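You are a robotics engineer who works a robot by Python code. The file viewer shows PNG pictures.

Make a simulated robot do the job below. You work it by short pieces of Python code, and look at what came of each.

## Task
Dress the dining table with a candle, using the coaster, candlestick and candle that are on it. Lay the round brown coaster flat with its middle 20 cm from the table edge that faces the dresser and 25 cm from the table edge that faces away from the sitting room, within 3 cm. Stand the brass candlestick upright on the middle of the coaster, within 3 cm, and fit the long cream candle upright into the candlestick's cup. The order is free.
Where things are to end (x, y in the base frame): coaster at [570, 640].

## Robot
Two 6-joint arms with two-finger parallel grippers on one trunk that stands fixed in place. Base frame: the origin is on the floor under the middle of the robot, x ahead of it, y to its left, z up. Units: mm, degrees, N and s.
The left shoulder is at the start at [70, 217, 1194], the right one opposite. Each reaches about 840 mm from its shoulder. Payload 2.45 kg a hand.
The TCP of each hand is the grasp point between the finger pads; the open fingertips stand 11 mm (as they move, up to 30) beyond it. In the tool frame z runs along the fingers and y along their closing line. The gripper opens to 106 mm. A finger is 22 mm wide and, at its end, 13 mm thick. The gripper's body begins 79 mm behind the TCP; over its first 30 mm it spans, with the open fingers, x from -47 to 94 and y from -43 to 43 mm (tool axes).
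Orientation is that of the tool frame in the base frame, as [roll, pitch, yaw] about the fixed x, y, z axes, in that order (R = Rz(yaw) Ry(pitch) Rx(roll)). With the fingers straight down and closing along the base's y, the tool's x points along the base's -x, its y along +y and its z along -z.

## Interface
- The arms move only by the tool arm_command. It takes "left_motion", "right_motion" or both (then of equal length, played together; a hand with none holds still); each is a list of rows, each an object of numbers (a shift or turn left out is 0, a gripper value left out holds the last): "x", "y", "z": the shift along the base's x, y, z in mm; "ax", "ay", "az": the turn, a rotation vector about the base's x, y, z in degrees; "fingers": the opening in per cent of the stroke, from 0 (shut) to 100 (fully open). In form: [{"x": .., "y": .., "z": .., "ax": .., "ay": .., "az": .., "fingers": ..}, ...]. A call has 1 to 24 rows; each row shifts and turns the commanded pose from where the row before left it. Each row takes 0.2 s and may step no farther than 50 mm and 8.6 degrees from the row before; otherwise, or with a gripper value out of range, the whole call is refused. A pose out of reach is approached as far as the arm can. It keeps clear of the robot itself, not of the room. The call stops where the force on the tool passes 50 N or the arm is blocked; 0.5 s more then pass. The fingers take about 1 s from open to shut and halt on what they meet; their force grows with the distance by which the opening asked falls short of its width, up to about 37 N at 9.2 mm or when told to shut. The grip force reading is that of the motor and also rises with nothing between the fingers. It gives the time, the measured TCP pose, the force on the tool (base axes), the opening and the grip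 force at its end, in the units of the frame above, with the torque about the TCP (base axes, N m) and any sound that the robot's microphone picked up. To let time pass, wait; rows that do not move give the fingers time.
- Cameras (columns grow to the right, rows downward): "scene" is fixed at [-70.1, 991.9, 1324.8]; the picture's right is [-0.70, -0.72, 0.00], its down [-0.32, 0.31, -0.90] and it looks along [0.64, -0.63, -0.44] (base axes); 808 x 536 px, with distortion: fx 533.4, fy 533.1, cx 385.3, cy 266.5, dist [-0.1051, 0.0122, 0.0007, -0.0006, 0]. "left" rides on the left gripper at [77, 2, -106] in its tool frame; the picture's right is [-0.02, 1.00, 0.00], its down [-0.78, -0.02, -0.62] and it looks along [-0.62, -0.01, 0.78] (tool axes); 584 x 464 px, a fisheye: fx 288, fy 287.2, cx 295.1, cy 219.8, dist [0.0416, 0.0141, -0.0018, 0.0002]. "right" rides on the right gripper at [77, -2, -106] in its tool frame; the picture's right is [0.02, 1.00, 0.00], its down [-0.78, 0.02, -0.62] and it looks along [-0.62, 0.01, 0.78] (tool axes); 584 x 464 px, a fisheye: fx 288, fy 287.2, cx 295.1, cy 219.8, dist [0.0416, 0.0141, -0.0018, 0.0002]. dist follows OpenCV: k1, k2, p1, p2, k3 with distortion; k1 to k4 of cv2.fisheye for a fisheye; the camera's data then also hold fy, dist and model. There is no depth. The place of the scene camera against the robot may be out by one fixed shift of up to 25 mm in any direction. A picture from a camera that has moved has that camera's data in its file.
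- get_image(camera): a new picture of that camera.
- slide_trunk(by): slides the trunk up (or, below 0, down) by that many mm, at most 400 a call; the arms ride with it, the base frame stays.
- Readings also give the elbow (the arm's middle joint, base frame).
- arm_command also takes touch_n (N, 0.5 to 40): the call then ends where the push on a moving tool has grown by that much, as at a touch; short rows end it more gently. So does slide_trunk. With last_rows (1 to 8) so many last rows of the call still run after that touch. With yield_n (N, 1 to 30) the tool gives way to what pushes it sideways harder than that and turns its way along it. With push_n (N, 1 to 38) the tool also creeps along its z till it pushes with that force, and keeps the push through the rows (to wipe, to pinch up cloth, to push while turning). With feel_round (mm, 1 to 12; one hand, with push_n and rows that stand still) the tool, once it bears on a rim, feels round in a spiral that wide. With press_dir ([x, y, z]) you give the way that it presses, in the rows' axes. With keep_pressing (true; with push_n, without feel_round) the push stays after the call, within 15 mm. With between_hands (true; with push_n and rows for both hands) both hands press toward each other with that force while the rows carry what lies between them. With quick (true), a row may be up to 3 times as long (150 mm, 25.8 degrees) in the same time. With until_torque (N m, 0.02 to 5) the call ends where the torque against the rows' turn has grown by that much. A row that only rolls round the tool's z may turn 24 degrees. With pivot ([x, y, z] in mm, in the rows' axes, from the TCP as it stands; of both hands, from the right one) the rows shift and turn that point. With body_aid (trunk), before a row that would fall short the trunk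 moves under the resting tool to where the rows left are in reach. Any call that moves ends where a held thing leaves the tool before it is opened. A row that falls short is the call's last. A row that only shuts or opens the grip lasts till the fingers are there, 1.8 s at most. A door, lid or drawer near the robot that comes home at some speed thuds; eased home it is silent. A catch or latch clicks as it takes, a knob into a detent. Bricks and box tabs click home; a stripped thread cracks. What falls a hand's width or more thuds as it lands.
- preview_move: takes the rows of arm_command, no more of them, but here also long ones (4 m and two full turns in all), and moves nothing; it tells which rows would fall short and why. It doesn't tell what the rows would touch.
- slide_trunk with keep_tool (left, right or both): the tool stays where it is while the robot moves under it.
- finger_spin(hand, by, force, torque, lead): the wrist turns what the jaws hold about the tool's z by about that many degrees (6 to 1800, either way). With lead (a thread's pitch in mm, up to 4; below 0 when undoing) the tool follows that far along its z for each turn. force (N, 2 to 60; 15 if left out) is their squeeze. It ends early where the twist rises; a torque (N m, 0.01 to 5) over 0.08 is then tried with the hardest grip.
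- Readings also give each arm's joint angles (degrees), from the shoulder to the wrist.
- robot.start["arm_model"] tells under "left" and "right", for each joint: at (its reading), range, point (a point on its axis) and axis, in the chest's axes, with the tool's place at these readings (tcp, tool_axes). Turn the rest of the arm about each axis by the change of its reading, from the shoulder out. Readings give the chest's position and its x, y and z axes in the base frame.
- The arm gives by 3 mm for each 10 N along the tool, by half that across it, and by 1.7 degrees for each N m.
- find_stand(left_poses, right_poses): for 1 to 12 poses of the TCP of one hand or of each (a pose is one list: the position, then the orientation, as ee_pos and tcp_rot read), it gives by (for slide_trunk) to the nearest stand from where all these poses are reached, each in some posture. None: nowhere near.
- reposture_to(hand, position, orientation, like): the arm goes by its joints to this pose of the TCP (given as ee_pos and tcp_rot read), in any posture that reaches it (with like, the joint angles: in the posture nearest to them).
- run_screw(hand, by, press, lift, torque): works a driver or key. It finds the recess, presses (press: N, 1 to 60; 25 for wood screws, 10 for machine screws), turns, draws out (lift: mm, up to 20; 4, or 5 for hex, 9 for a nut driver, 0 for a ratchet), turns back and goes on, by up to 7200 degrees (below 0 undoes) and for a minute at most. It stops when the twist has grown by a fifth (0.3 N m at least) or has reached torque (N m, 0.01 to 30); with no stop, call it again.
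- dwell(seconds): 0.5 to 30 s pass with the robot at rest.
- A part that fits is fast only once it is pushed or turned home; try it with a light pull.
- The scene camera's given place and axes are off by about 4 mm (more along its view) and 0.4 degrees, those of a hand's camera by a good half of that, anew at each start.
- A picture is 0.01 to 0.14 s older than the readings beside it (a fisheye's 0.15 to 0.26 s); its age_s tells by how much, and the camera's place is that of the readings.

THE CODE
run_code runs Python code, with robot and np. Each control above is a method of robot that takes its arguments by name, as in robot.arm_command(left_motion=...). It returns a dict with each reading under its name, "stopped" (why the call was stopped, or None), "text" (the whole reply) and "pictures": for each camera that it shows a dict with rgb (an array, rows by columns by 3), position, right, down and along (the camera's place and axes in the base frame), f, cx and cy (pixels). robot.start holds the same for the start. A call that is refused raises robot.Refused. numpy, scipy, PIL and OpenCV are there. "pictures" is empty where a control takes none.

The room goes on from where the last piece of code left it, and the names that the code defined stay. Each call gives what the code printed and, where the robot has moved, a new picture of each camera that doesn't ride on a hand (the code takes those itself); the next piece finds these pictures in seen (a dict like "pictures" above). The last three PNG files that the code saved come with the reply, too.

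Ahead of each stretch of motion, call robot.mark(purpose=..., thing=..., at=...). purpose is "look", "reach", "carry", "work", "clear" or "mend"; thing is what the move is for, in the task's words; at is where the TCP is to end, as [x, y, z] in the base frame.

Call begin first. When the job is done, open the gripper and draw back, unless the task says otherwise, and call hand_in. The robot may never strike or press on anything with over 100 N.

Request:
begin()

```text
The code runs in /workdir/runs/start0.
time: 0.0
left_ee_pos: [279.0, 388.8, 1278.9]
left_tcp_rot: [-179.9, 0.0, -180.0]
left_wrist_force: [0.5, -0.4, 0.3]
left_torque: [0.02, 0.0, 0.01]
left_width: 106.0
left_grip_force: 0.1
left_joint angles: [35.6, 126.5, 0.0, 111.1, 135.1, -111.5, 18.1]
left_elbow: [-8.4, 457.8, 1355.2]
right_ee_pos: [607.5, 18.6, 1200.5]
right_tcp_rot: [-180.0, -0.1, -180.0]
right_wrist_force: [-0.5, -0.4, 0.8]
right_torque: [0.01, 0.0, -0.02]
right_width: 105.9
right_grip_force: 0.0
right_joint angles: [108.2, -22.1, 0.0, 7.4, 7.4, -114.2, 24.1]
right_elbow: [326.6, -106.3, 1306.3]
trunk travel left (down, up): [-666.0, 274.0]
chest position: [3.4, 2.8, 1198.1]
chest axes: [[1.0, 0.0004, -0.0025], [-0.0004, 1.0, -0.0017], [0.0025, 0.0017, 1.0]]
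at 0 s; pictures: scene
```

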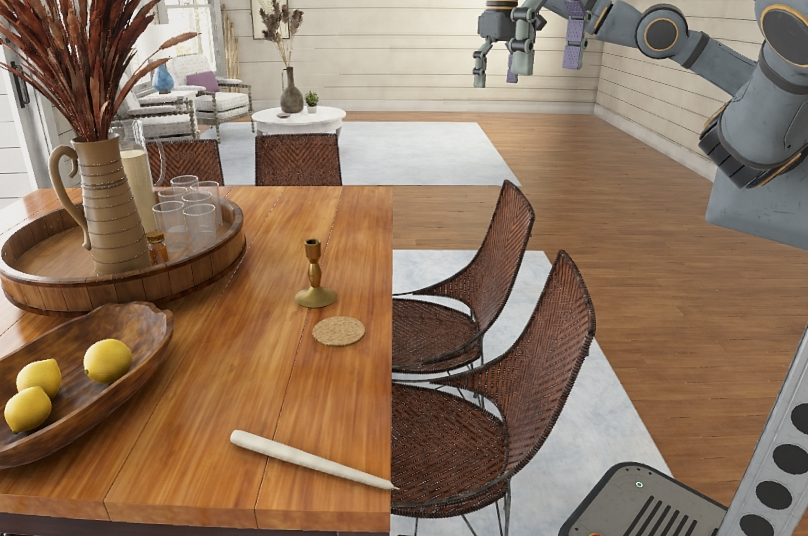

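```python
from PIL import Image
import json
print(robot.start.keys())
print(robot.start['arm_model'])
P={}
for c in ['scene','left','right']:
    r=robot.get_image(camera=c)
    p=r['pictures'][c]; P[c]=p
    print(c,{k:v for k,v in p.items() if k!='rgb'})
    im=Image.fromarray(p['rgb']); im=im.resize((im.width*2,im.height*2),Image.LANCZOS); im.save(f'{c}0.png')
print(r['text'])
```

```text
dict_keys(['stopped', 'text', 'time', 'left_ee_pos', 'left_tcp_rot', 'left_wrist_force', 'left_torque', 'left_width', 'left_grip_force', 'left_joint angles', 'left_elbow', 'right_ee_pos', 'right_tcp_rot', 'right_wrist_force', 'right_torque', 'right_width', 'right_grip_force', 'right_joint angles', 'right_elbow', 'trunk travel left (down, up)', 'chest position', 'chest axes', 'pictures', 'arm_model'])
{'left': {'at': [35.58, 126.47, 0.0, 111.08, 135.07, -111.52, 18.08], 'range': [[-66.0, 170.0], [-23.0, 147.0], [0.0, 0.0], [2.0, 144.0], [-164.0, 164.0], [-115.0, 55.0], [-172.0, 172.0]], 'point': [[67.0, 145.6, -4.1], [67.0, 214.6, -4.0], [36.0, 286.3, 39.2], [-12.2, 453.7, 157.3], [77.9, 445.9, 215.1], [271.3, 382.4, 296.4], [271.6, 382.6, 241.4]], 'axis': [[0.0, -1.0, -0.0017], [0.8119, -0.001, 0.5838], [0.0, 0.0, 0.0], [0.4695, 0.5955, -0.6519], [-0.8824, 0.2898, -0.3707], [-0.3099, -0.9507, -0.0057], [-0.0057, -0.0041, 1.0]], 'slides': [False, False, False, False, False, False, False], 'tcp': [272.5, 383.3, 79.4], 'tool_axes': [[-1.0, -0.0004, -0.0057], [-0.0004, 1.0, 0.0041], [0.0057, 0.0041, -1.0]]}, 'right': {'at': [108.24, -22.06, 0.0, 7.44, 7.41, -114.19, 24.09], 'range': [[-66.0, 170.0], [-23.0, 147.0], [0.0, 0.0], [2.0, 144.0], [-164.0, 164.0], [-115.0, 55.0], [-172.0, 172.0]], 'point': [[67.0, -149.7, -4.6], [67.0, -218.7, -4.8], [145.5, -185.3, 21.4], [319.4, -107.2, 110.5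], [417.8, -67.3, 126.4], [600.0, 14.1, 217.1], [600.2, 14.3, 162.1]], 'axis': [[0.0, -1.0, -0.0017], [0.3154, 0.0016, -0.9489], [0.0, 0.0, 0.0], [0.3564, -0.927, 0.1169], [0.8312, 0.3717, 0.4135], [0.4085, -0.9128, -0.0006], [0.0035, 0.0022, -1.0]], 'slides': [False, False, False, False, False, False, False], 'tcp': [600.8, 14.6, 0.1], 'tool_axes': [[-1.0, -0.0003, -0.0035], [-0.0003, 1.0, 0.0022], [0.0035, 0.0022, -1.0]]}}
scene {'position': array([ -70.1,  991.9, 1324.8]), 'right': array([-0.6961, -0.7179,  0.    ]), 'down': array([-0.3158,  0.3062, -0.8981]), 'along': array([ 0.6447, -0.6252, -0.4399]), 'f': 533.4, 'cx': 385.3, 'cy': 266.5, 'fy': 533.1, 'dist': array([-0.1051,  0.0122,  0.0007, -0.0006,  0.    ]), 'model': 'radial', 'age_s': 0.043}
left {'position': array([ 200.4,  389.6, 1385.8]), 'right': array([ 0.0211,  0.9998, -0.    ]), 'down': array([ 0.7823, -0.0166,  0.6227]), 'along': array([ 0.6225, -0.0132, -0.7825]), 'f': 288.0, 'cx': 295.1, 'cy': 219.8, 'fy': 287.2, 'dist': array([ 0.0416,  0.0141, -0.0018,  0.0002]), 'model': 'fisheye', 'age_s': 0.179}
right {'position': array([ 531.1,   17.8, 1306.2]), 'right': array([-0.0213,  0.9998, -0.0024]), 'down': array([0.7849, 0.0183, 0.6193]), 'along': array([ 0.6192,  0.0112, -0.7851]), 'f': 288.0, 'cx': 295.1, 'cy': 219.8, 'fy': 287.2, 'dist': array([ 0.0416,  0.0141, -0.0018,  0.0002]), 'model': 'fisheye', 'age_s': 0.236}
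taken
at 0 s; pictures: scene0.png, left0.png, right0.png
```

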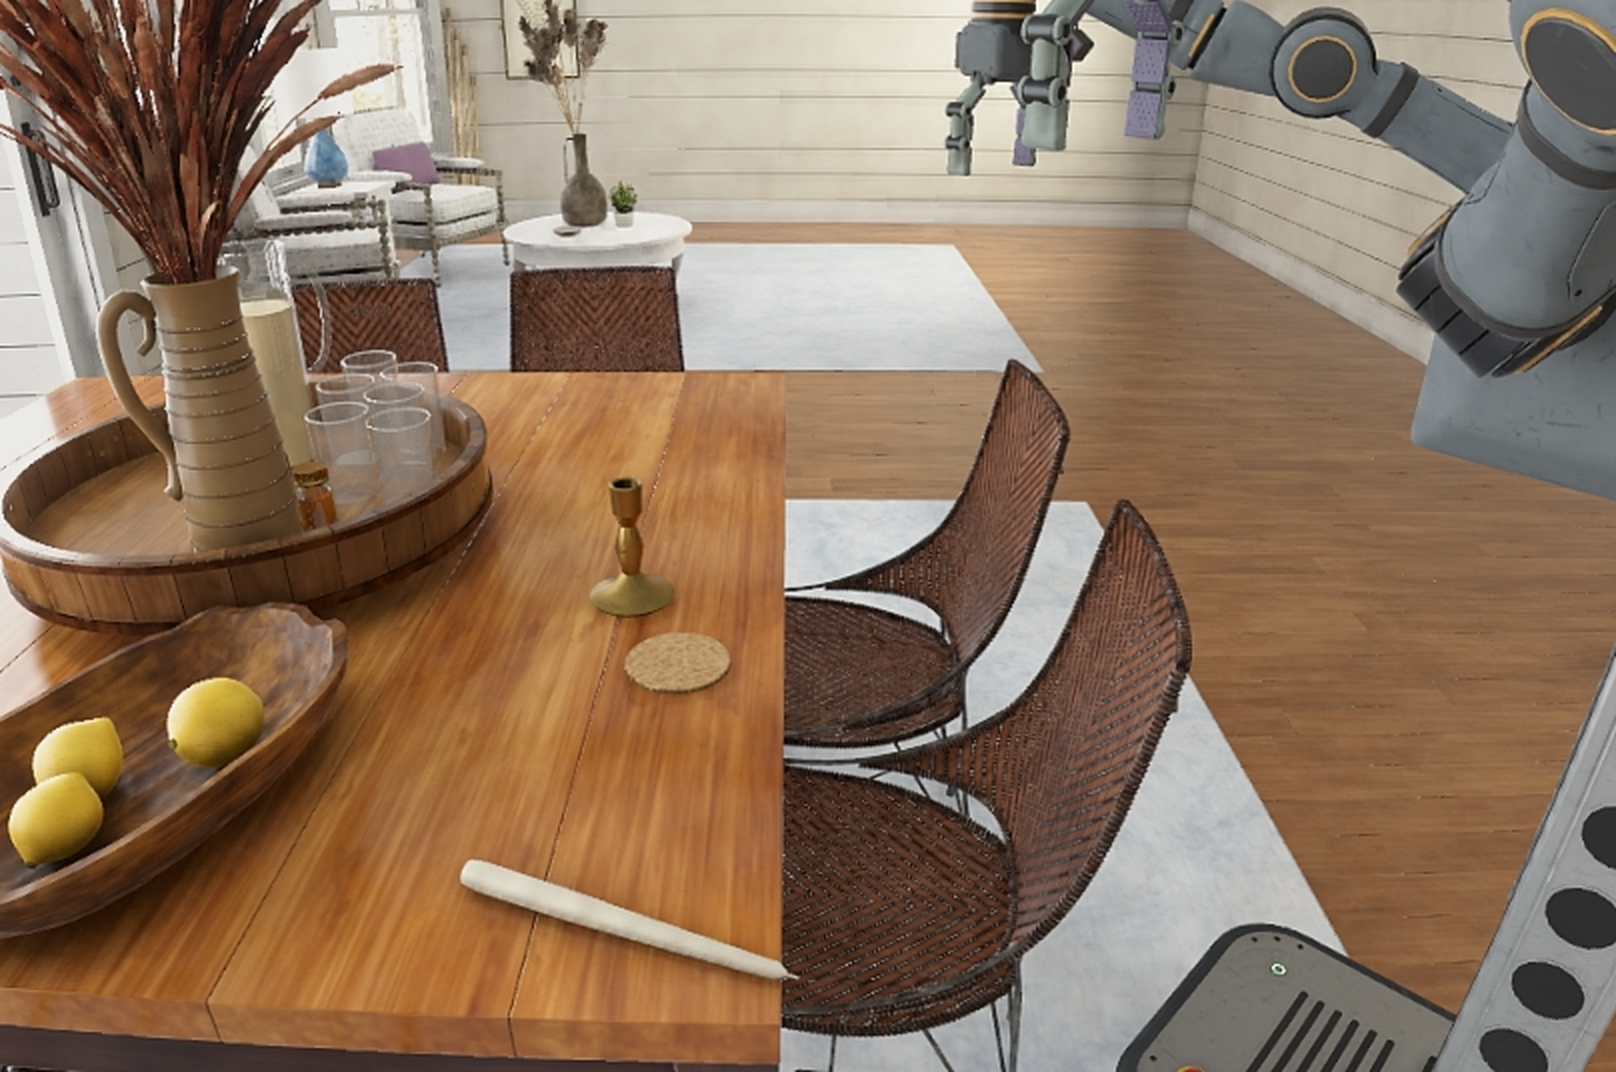

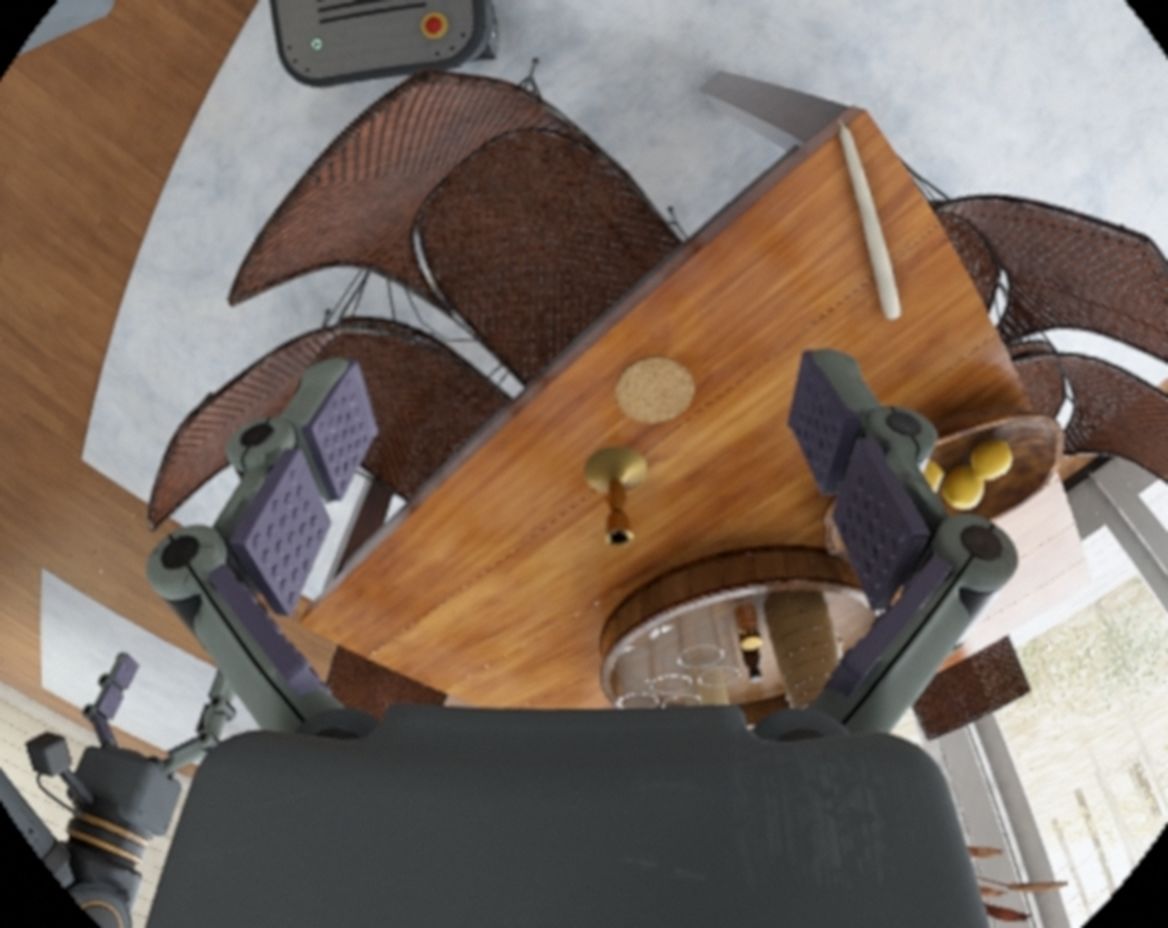

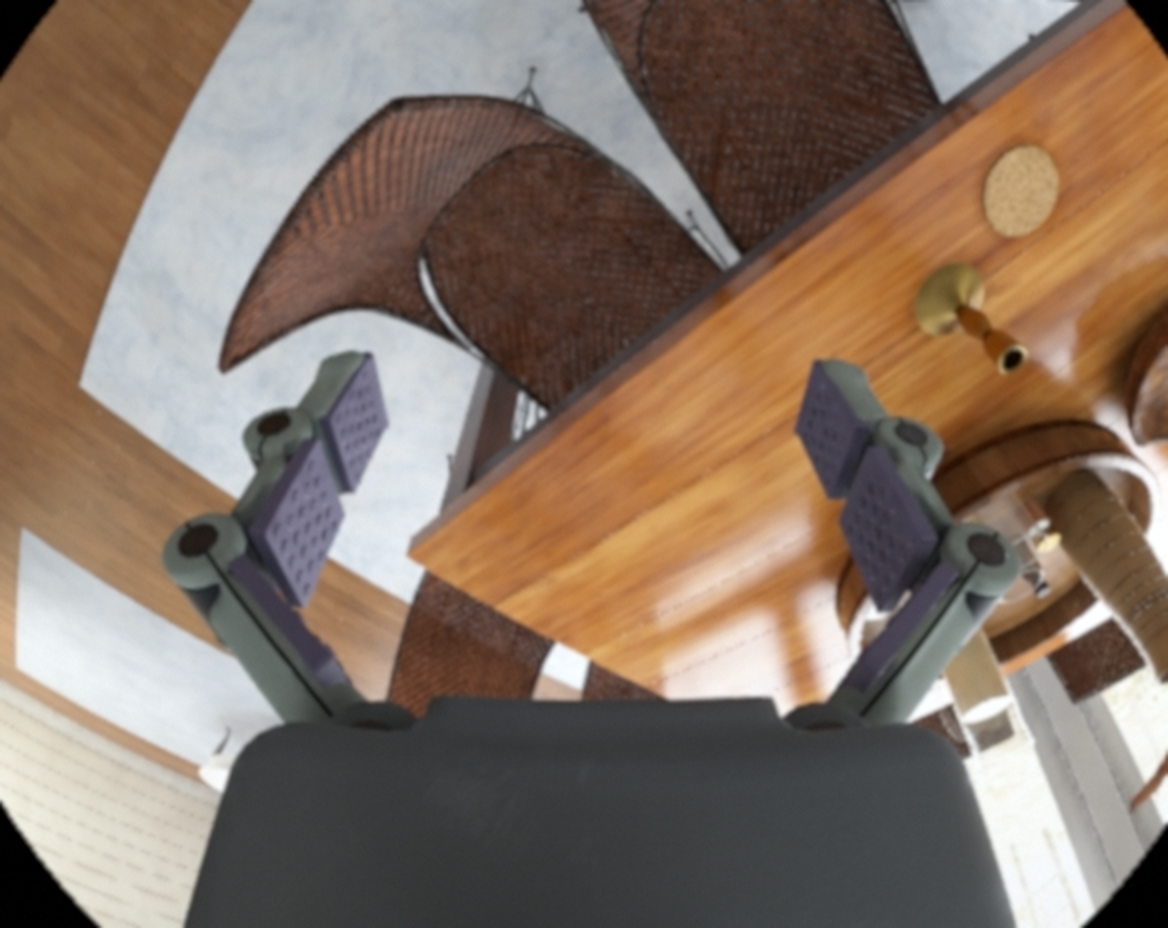

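```python
import cv2
from scipy.spatial.transform import Rotation as Rot
def Kof(p): return np.array([[p['f'],0,p['cx']],[0,p['fy'],p['cy']],[0,0,1.]])
def Rof(p): return np.array([p['right'],p['down'],p['along']]).T
def ray(p,u,v):
    pt=np.array([[[u,v]]],float)
    if p['model']=='fisheye':
        n=cv2.fisheye.undistortPoints(pt,Kof(p),np.array(p['dist'],float))[0,0]
    else:
        n=cv2.undistortPointsIter(pt,Kof(p),np.array(p['dist'],float),None,None,(3,100,1e-9))[0,0]
    d=Rof(p)@np.array([n[0],n[1],1]); return np.array(p['position'],float),d/np.linalg.norm(d)
def proj(p,X):
    X=np.atleast_2d(np.array(X,float)); c=(X-p['position'])@Rof(p)
    if p['model']=='fisheye':
        r=np.hypot(c[:,0],c[:,1]); th=np.arctan2(r,c[:,2]); k=p['dist']
        td=th*(1+k[0]*th**2+k[1]*th**4+k[2]*th**6+k[3]*th**8)
        s=td/np.maximum(r,1e-9)
        return np.c_[p['f']*c[:,0]*s+p['cx'],p['fy']*c[:,1]*s+p['cy']]
    return cv2.projectPoints(c,np.zeros(3),np.zeros(3),Kof(p),np.array(p['dist'],float))[0][:,0]
def onz(p,u,v,z):
    o,d=ray(p,u,v); return o+d*(z-o[2])/d[2]
def tri(obs):
    A=np.zeros((3,3));b=np.zeros(3); rs=[]
    for p,u,v in obs:
        o,d=ray(p,u,v); M=np.eye(3)-np.outer(d,d); A+=M;b+=M@o; rs.append((o,M))
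    X=np.linalg.solve(A,b); return X,[round(np.linalg.norm(M@(X-o)),1) for o,M in rs]
def crop(p,box,s,name,pts=None):
    im=Image.fromarray(p['rgb']).crop(box); im=im.resize((im.width*s,im.height*s),Image.BICUBIC)
    a=np.array(im).copy()
    if pts is not None:
        for u,v in pts:
            cv2.circle(a,(int(round((u+.5-box[0])*s)),int(round((v+.5-box[1])*s))),1,(0,0,255),-1)
    Image.fromarray(a).save(name)
np.set_printoptions(precision=1,suppress=True)
S,L,R_=P['scene'],P['left'],P['right']
h=lambda a:a/2-0.25
print('coaster',tri([(L,h(655),h(390)),(R_,h(1021),h(190))]),tri([(L,h(655),h(390)),(R_,h(1021),h(190)),(S,h(677),h(661))]))
print('cup',tri([(L,h(619),h(537)),(R_,h(1012),h(358))]),tri([(L,h(619),h(537)),(R_,h(1012),h(358)),(S,h(625),h(483))]))
print('corner far',tri([(L,h(300),h(622)),(R_,h(410),h(553))]),tri([(L,h(300),h(622)),(R_,h(410),h(553)),(S,h(786),h(373))]))
print('candle base',tri([(L,h(893),h(317)),(S,h(466),h(873))]))
print('candle tip',tri([(L,h(843),h(127)),(S,h(787),h(973))]))
crop(S,(270,220,400,360),8,'a.png')
crop(L,(280,160,370,290),8,'b.png')
crop(R_,(440,60,550,200),8,'c.png')
```

```text
coaster (array([606. , 463.3, 777.1]), [np.float64(1.1), np.float64(1.1)]) (array([605.5, 463.6, 774.8]), [np.float64(1.0), np.float64(2.5), np.float64(2.9)])
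cup (array([740.8, 413.8, 903.7]), [np.float64(0.8), np.float64(0.8)]) (array([740.2, 413.6, 902. ]), [np.float64(0.9), np.float64(2.4), np.float64(3.3)])
corner far (array([1145.7, -227.9,  789.2]), [np.float64(3.0), np.float64(3.0)]) (array([1158.1, -234.3,  779.1]), [np.float64(3.7), np.float64(3.8), np.float64(1.8)])
candle base (array([488.8, 757. , 781.4]), [np.float64(4.0), np.float64(4.0)])
candle tip (array([269. , 651.3, 776.2]), [np.float64(2.0), np.float64(2.0)])
at 0 s; pictures: a.png, b.png, c.png
```

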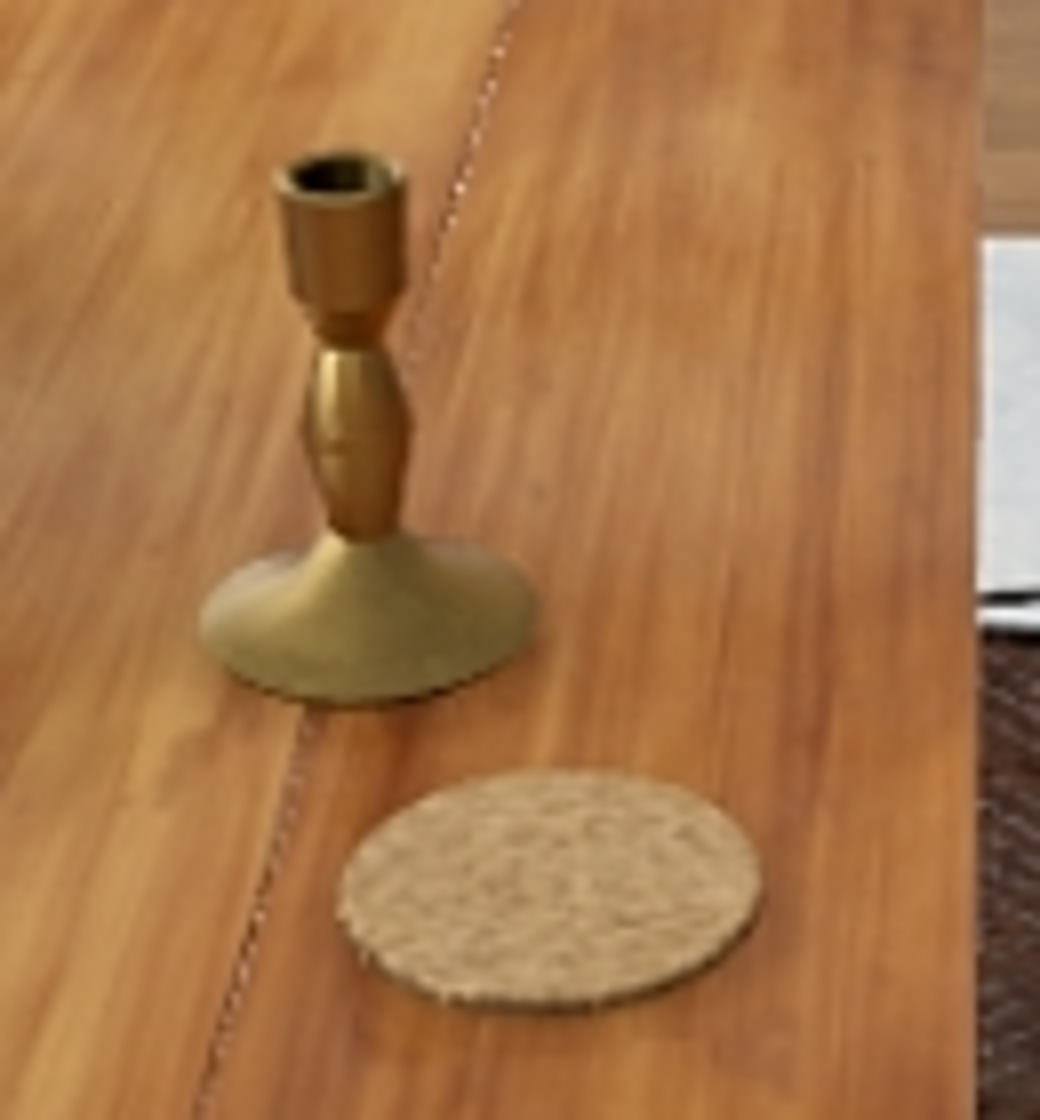

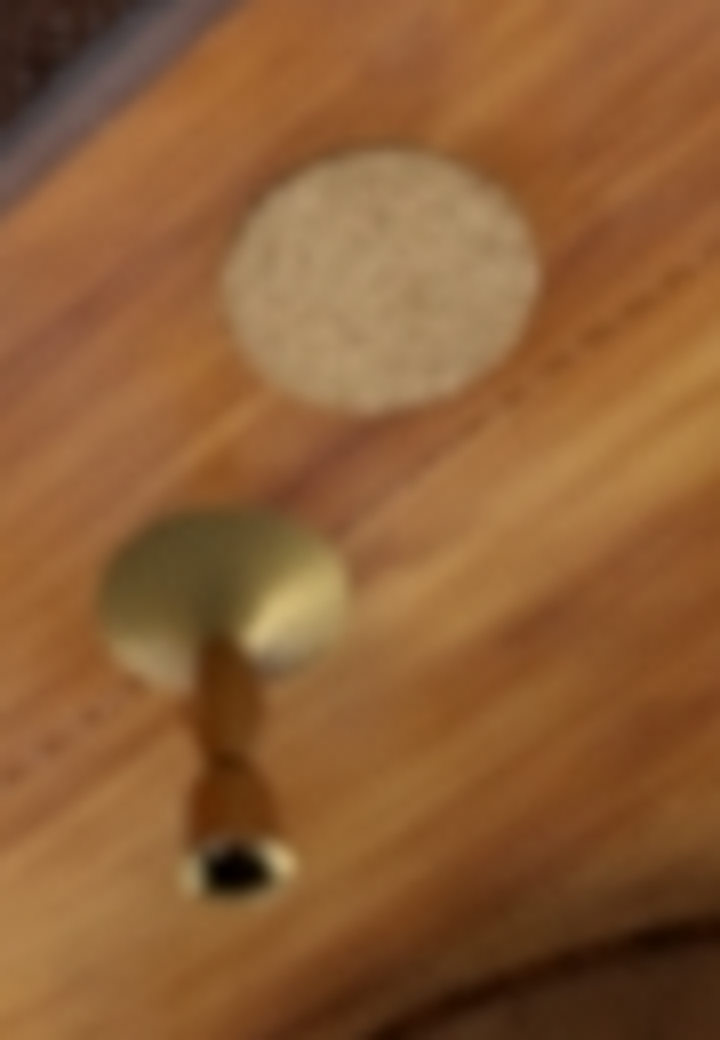

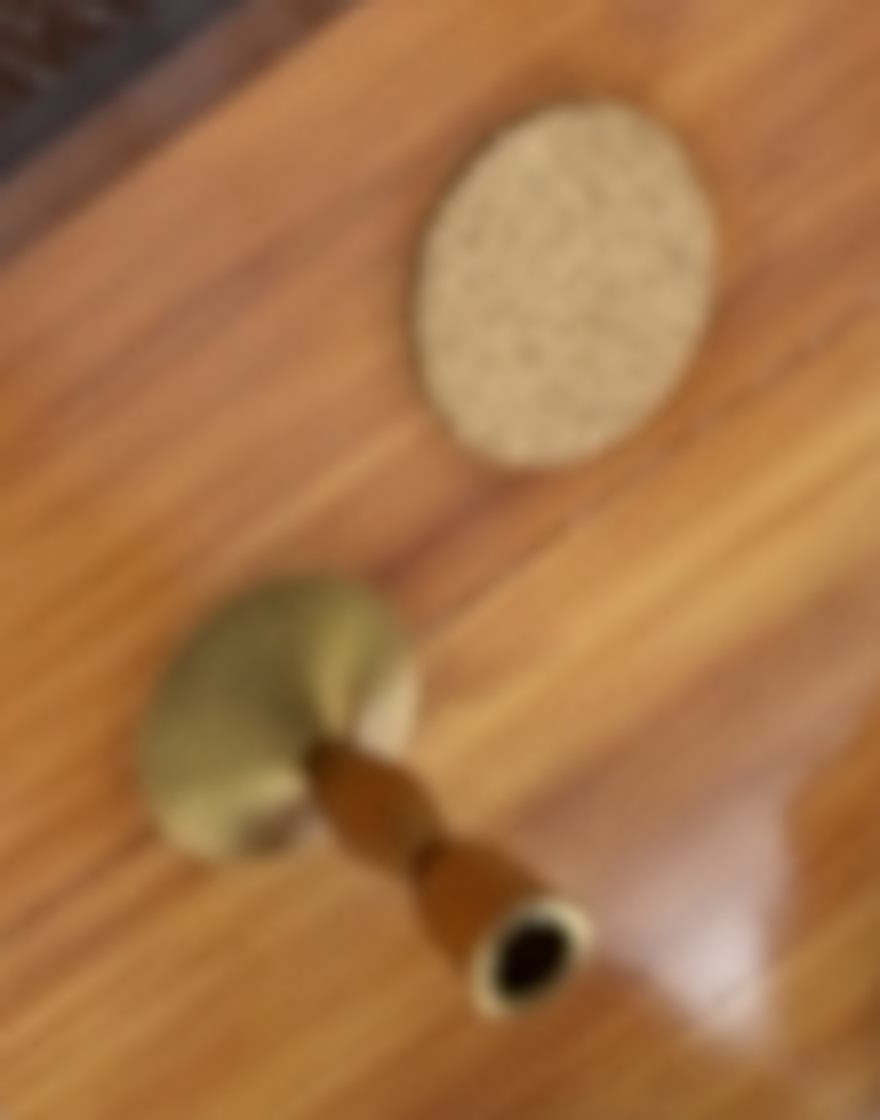

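```python
from scipy.optimize import least_squares
def uc(box,s,pts): return [(box[0]+x/s-.5,box[1]+y/s-.5) for x,y in pts]
def fitc(p,pts,z):
    X=np.array([onz(p,u,v,z)[:2] for u,v in pts])
    r=least_squares(lambda q:np.linalg.norm(X-q[:2],axis=1)-q[2],[*X.mean(0),40])
    return r.x[:2],round(2*r.x[2],1),round(np.abs(r.fun).max(),1)
cS=uc((270,220),8,[(339,895),(400,812),(480,780),(580,768),(690,790),(762,875),(720,948),(630,990),(530,1000),(420,982),(360,940)])
cL=uc((280,160),8,[(222,290),(260,200),(330,155),(400,147),(480,175),(540,270),(505,355),(440,402),(370,414),(270,375)])
cR=uc((440,60),8,[(417,310),(450,190),(520,118),(590,102),(680,150),(716,260),(690,370),(620,445),(540,468),(450,420)])
for z in (770,775,780):
    print(z,fitc(S,cS,z),fitc(L,cL,z),fitc(R_,cR,z))
bS=uc((270,220),8,[(200,628),(230,672),(290,698),(360,703),(450,685),(520,645),(542,600),(510,560),(240,572)])
bL=uc((280,160),8,[(98,600),(130,540),(220,507),(310,535),(352,595),(320,660),(130,665)])
bR=uc((440,60),8,[(140,740),(190,630),(300,572),(390,610),(420,700),(240,862),(165,820)])
for z in (768,773,778):
    print(z,fitc(S,bS,z),fitc(L,bL,z),fitc(R_,bR,z))
tS=uc((270,220),8,[(277,180),(300,157),(342,149),(390,160),(407,178),(380,199),(340,204),(300,199)])
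tR=uc((440,60),8,[(473,980),(495,925),(550,897),(592,935),(565,992),(505,1018)])
for z in (898,903,908): print(z,fitc(S,tS,z),fitc(R_,tR,z))
z=771
for n,p,pts in [('S',S,[(786,373),(784,700),(781,1025),(512,1016),(208,1002),(0,987)]),('L',L,[(864,110),(540,388),(300,622),(930,205),(1020,385)])]:
    print(n,[onz(p,h(a),h(b),z) for a,b in pts])
a=S['rgb'].copy()
th=np.linspace(0,6.28,60)
for u,v in proj(S,np.c_[570+48*np.cos(th),640+48*np.sin(th),0*th+771]): cv2.circle(a,(int(u),int(v)),1,(0,0,255),-1)
Image.fromarray(a).save('a.png')
crop(S,(220,410,410,510),8,'b.png')
crop(L,(400,45,480,170),8,'c.png')
```

```text
770 (array([608.8, 457.6]), np.float64(101.2), np.float64(0.7)) (array([610.7, 463.5]), np.float64(102.6), np.float64(1.4)) (array([609.7, 472.9]), np.float64(102.3), np.float64(1.4))
775 (array([602.7, 462.4]), np.float64(100.3), np.float64(0.7)) (array([607.4, 462.9]), np.float64(101.8), np.float64(1.4)) (array([608.9, 468.7]), np.float64(101.4), np.float64(1.4))
780 (array([596.6, 467.2]), np.float64(99.3), np.float64(0.7)) (array([604.1, 462.3]), np.float64(100.9), np.float64(1.3)) (array([608.2, 464.4]), np.float64(100.4), np.float64(1.3))
768 (array([745.1, 407.8]), np.float64(90.9), np.float64(1.2)) (array([748.9, 413.5]), np.float64(90.2), np.float64(1.2)) (array([745.7, 423.2]), np.float64(91.0), np.float64(1.2))
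773 (array([737.8, 413. ]), np.float64(90.1), np.float64(1.1)) (array([744.5, 413.3]), np.float64(89.5), np.float64(1.2)) (array([743.7, 419.4]), np.float64(90.2), np.float64(1.2))
778 (array([730.5, 418.3]), np.float64(89.3), np.float64(1.1)) (array([740. , 413.1]), np.float64(88.8), np.float64(1.2)) (array([741.7, 415.6]), np.float64(89.3), np.float64(1.2))
898 (array([740. , 411.6]), np.float64(33.8), np.float64(1.5)) (array([745.5, 421.6]), np.float64(34.5), np.float64(0.5))
903 (array([730.5, 418.4]), np.float64(33.4), np.float64(1.5)) (array([742.9, 416.7]), np.float64(34.1), np.float64(0.5))
908 (array([721. , 425.2]), np.float64(33.0), np.float64(1.5)) (array([740.3, 411.7]), np.float64(33.7), np.float64(0.5))
S [array([1172.1, -248.2,  771. ]), array([489.8, 432.8, 771. ]), array([243.8, 678.9, 771. ]), array([363.6, 795.8, 771. ]), array([503.3, 936.9, 771. ]), array([ 607.6, 1042.1,  771. ])]
L [array([250.3, 676.3, 771. ]), array([602.8, 316.3, 771. ]), array([1169.6, -246.2,  771. ]), array([348.4, 780.1, 771. ]), array([ 597.5, 1023.4,  771. ])]
at 0 s; pictures: a.png, b.png, c.png
```

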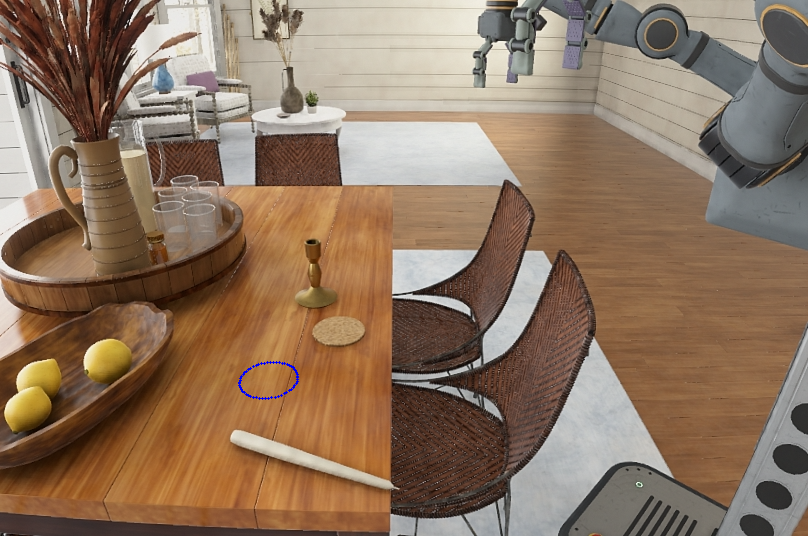

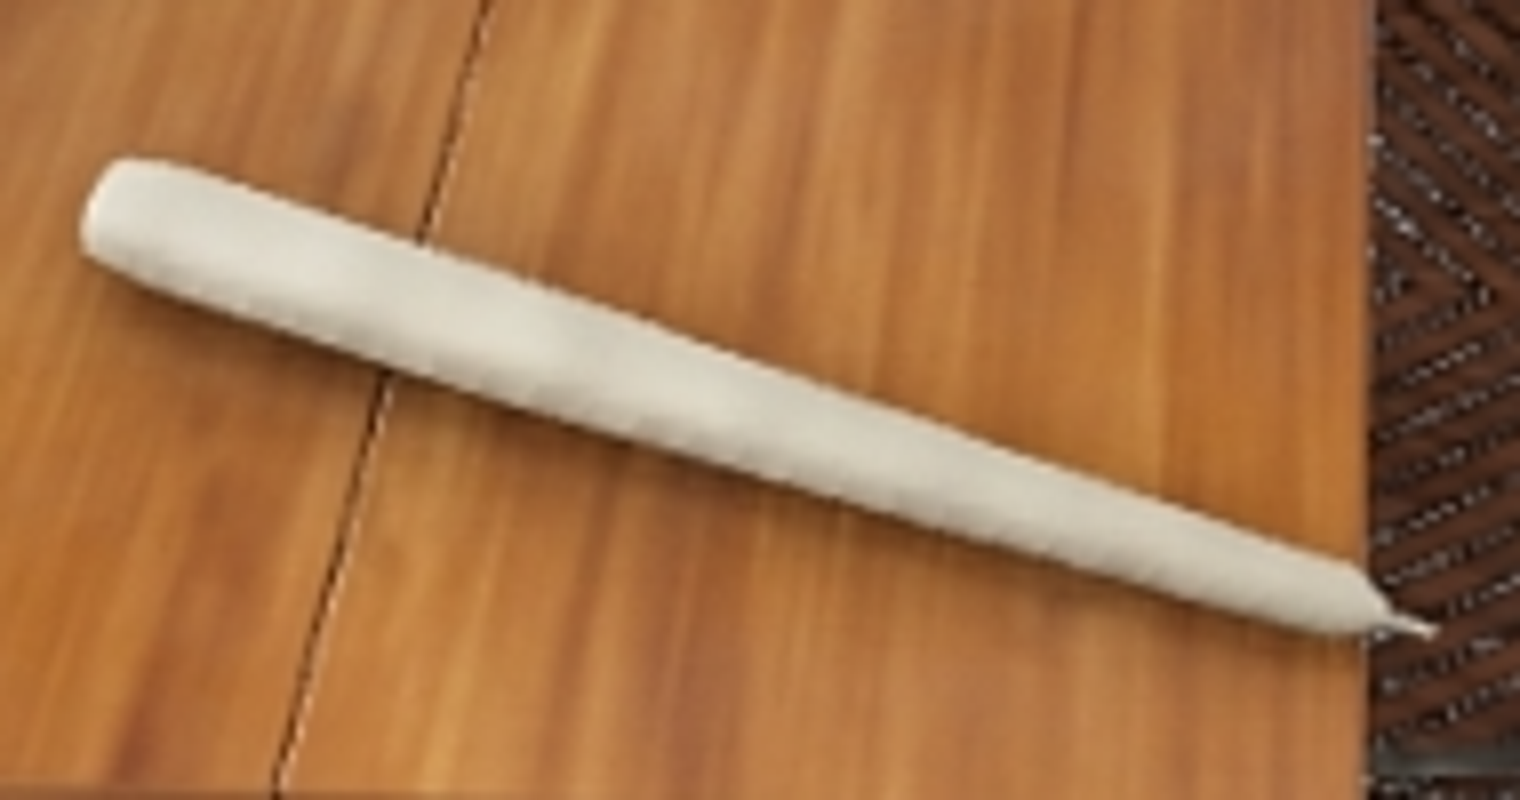

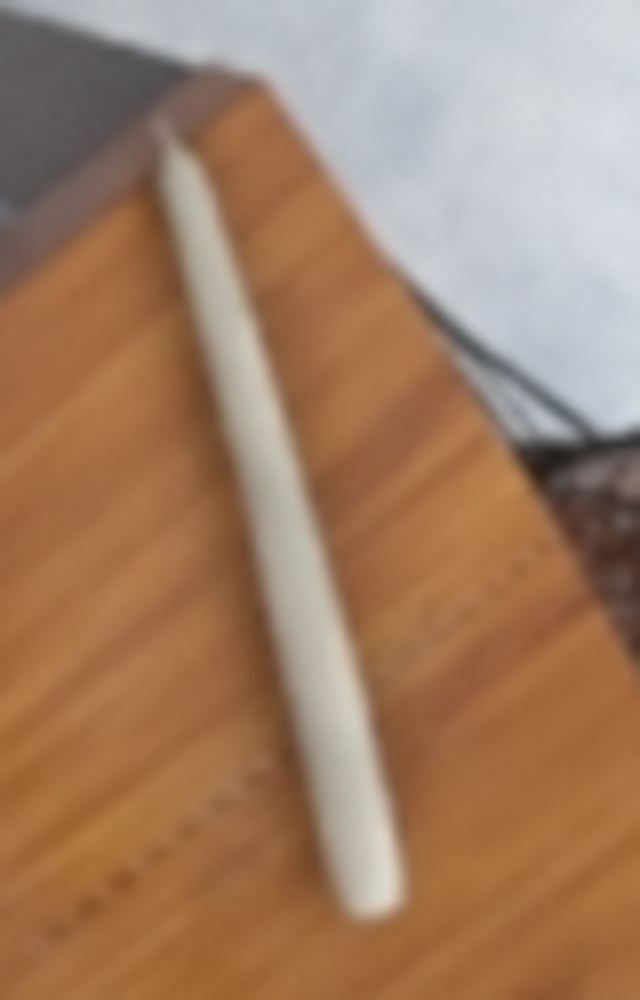

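```python
AM=robot.start['arm_model']; CH0=np.array(robot.start['chest position']); CA=np.array(robot.start['chest axes']).T
def fk(q,dz=0,hand='left',full=False):
    m=AM[hand]; Rr=np.eye(3); t=np.zeros(3); pts=[]
    for i in range(7):
        a=np.array(m['axis'][i]); p=np.array(m['point'][i]); pts.append(Rr@p+t)
        if np.linalg.norm(a)<.5: continue
        Ri=Rot.from_rotvec(a/np.linalg.norm(a)*np.radians(q[i]-m['at'][i])).as_matrix()
        t=Rr@(p-Ri@p)+t; Rr=Rr@Ri
    c=CH0+[0,0,dz]
    pos=CA@(Rr@np.array(m['tcp'])+t)+c; Rt=CA@Rr@np.array(m['tool_axes']).T
    if full: return pos,Rt,[CA@p+c for p in pts]
    return pos,Rt
IDX=[0,1,3,4,5,6]
def ik(pos,Rt,q0,dz=0,hand='left'):
    rg=np.array(AM[hand]['range'])[IDX]
    def f(x):
        q=np.zeros(7); q[IDX]=x; p,Rr=fk(q,dz,hand)
        return np.r_[p-pos,300*Rot.from_matrix(Rr@Rt.T).as_rotvec()]
    x0=np.clip(np.array(q0,float)[IDX],rg[:,0]+.01,rg[:,1]-.01)
    r=least_squares(f,x0,bounds=(rg[:,0],rg[:,1]),max_nfev=60)
    q=np.zeros(7); q[IDX]=r.x; return q,round(float(np.linalg.norm(r.fun)),1)
def tool(az,tilt,flip=False):
    # tool z leans by tilt from straight down toward azimuth az; camera on the near/under side unless flip
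    a=np.radians(az);t=np.radians(tilt); d=np.array([np.cos(a),np.sin(a),0])
    z=d*np.sin(t)+np.array([0,0,-np.cos(t)]); y=np.array([-np.sin(a),np.cos(a),0])
    if flip: y=-y
    return np.c_[np.cross(y,z),y,z]
q0=robot.start['left_joint angles']
print(fk(q0))
print('chair near top corner',tri([(L,h(231),h(303)),(S,h(1124),h(501))]))
print('chair near top corner2',tri([(L,h(425),h(72)),(S,h(1188),h(665))]))
print('chair far top corner',tri([(L,h(152),h(528)),(R_,h(222),h(370)),(S,h(1012),h(361))]))
print('chair far top corner2',tri([(R_,h(395),h(100)),(S,h(1068),h(432))]))
for dz in (-100,-150,-200):
    print('dz',dz)
    for n,p,Rt in [('coaster',(606,463,788),tool(30,0)),('coaster15',(606,463,788),tool(30,15)),('goal12',(568,640,788),tool(40,12)),('goal15',(568,640,788),tool(40,15)),('stick',(741,414,885),tool(17,50)),('stickgoal',(570,640,890),tool(40,50)),('candle',(410,719,800),tool(26,0)),('candle20',(410,719,800),tool(26,20))]:
        print(n,*ik(np.array(p),Rt,[70,40,0,40,20,-80,0],dz))
crop(S,(460,0,610,100),10,'a.png')
crop(L,(380,160,520,380),5,'b.png')
crop(L,(0,310,140,464),7,'c.png')
```

```text
(array([ 275.9,  386.2, 1276.2]), array([[-1., -0.,  0.],
       [-0.,  1.,  0.],
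       [-0.,  0., -1.]]))
chair near top corner (array([420.2, -21.4, 847.3]), [np.float64(2.2), np.float64(2.2)])
chair near top corner2 (array([212. , 244.9, 851.3]), [np.float64(1.4), np.float64(1.4)])
chair far top corner (array([ 802.1, -363. ,  850.7]), [np.float64(2.0), np.float64(5.1), np.float64(3.1)])
chair far top corner2 (array([ 561.4, -129.4,  860.9]), [np.float64(3.4), np.float64(3.4)])
dz -100
coaster [  54.9   26.6    0.    44.7   15.3 -102.2   11. ] 0.0
coaster15 [ 38.4  29.9   0.   70.   19.7 -96.3  18.3] 0.0
goal12 [ 58.7  41.5   0.   29.2  19.3 -82.5   4.5] 0.0
goal15 [ 51.4  42.9   0.   38.9  23.4 -82.8   7.6] 0.0
stick [ 43.1  20.3   0.   71.8   7.9 -66.4   9.9] 0.0
stickgoal [ 12.6  65.5   0.   86.5  33.4 -61.4  41.9] 0.0
candle [ 45.5  59.4   0.   33.7  37.4 -95.6 -20.1] 0.0
candle20 [-17.7  90.    0.   61.5 100.3 -55.7  -4.4] 12.1
dz -150
coaster [  58.2   27.3    0.    48.    14.7 -108.5   11.1] 0.0
coaster15 [  42.5   30.9    0.    72.4   19.9 -102.8   18.2] 0.0
goal12 [ 60.6  42.8   0.   34.8  18.8 -89.7   5.2] 0.0
goal15 [ 54.3  44.3   0.   43.1  22.8 -89.6   7.9] 0.0
stick [ 47.8  20.7   0.   73.3   8.1 -72.5   9. ] 0.0
stickgoal [ 17.7  68.1   0.   87.7  36.8 -66.8  39.6] 0.0
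candle [  49.3   61.3    0.    37.3   35.8 -102.1  -19.5] 0.0
candle20 [ -7.6  90.    0.   60.3  95.5 -65.5  -4.4] 19.7
dz -200
coaster [  63.2   27.4    0.    48.6   13.1 -113.9   10.5] 0.0
coaster15 [  47.9   31.2    0.    73.1   19.2 -108.7   17.3] 0.0
goal12 [ 65.8  43.1   0.   36.1  16.1 -95.3   4.5] 0.0
goal15 [ 59.7  44.7   0.   44.2  20.3 -95.3   7.1] 0.0
stick [ 53.5  20.6   0.   73.1   7.8 -77.8   7.8] 0.0
stickgoal [ 26.1  67.3   0.   87.4  37.3 -73.8  34.9] 0.0
candle [  57.6   61.3    0.    37.4   29.7 -108.   -21.1] 0.0
candle20 [  2.7  90.    0.   60.1  90.3 -74.7  -4.2] 21.2
at 0 s; pictures: a.png, b.png, c.png
```

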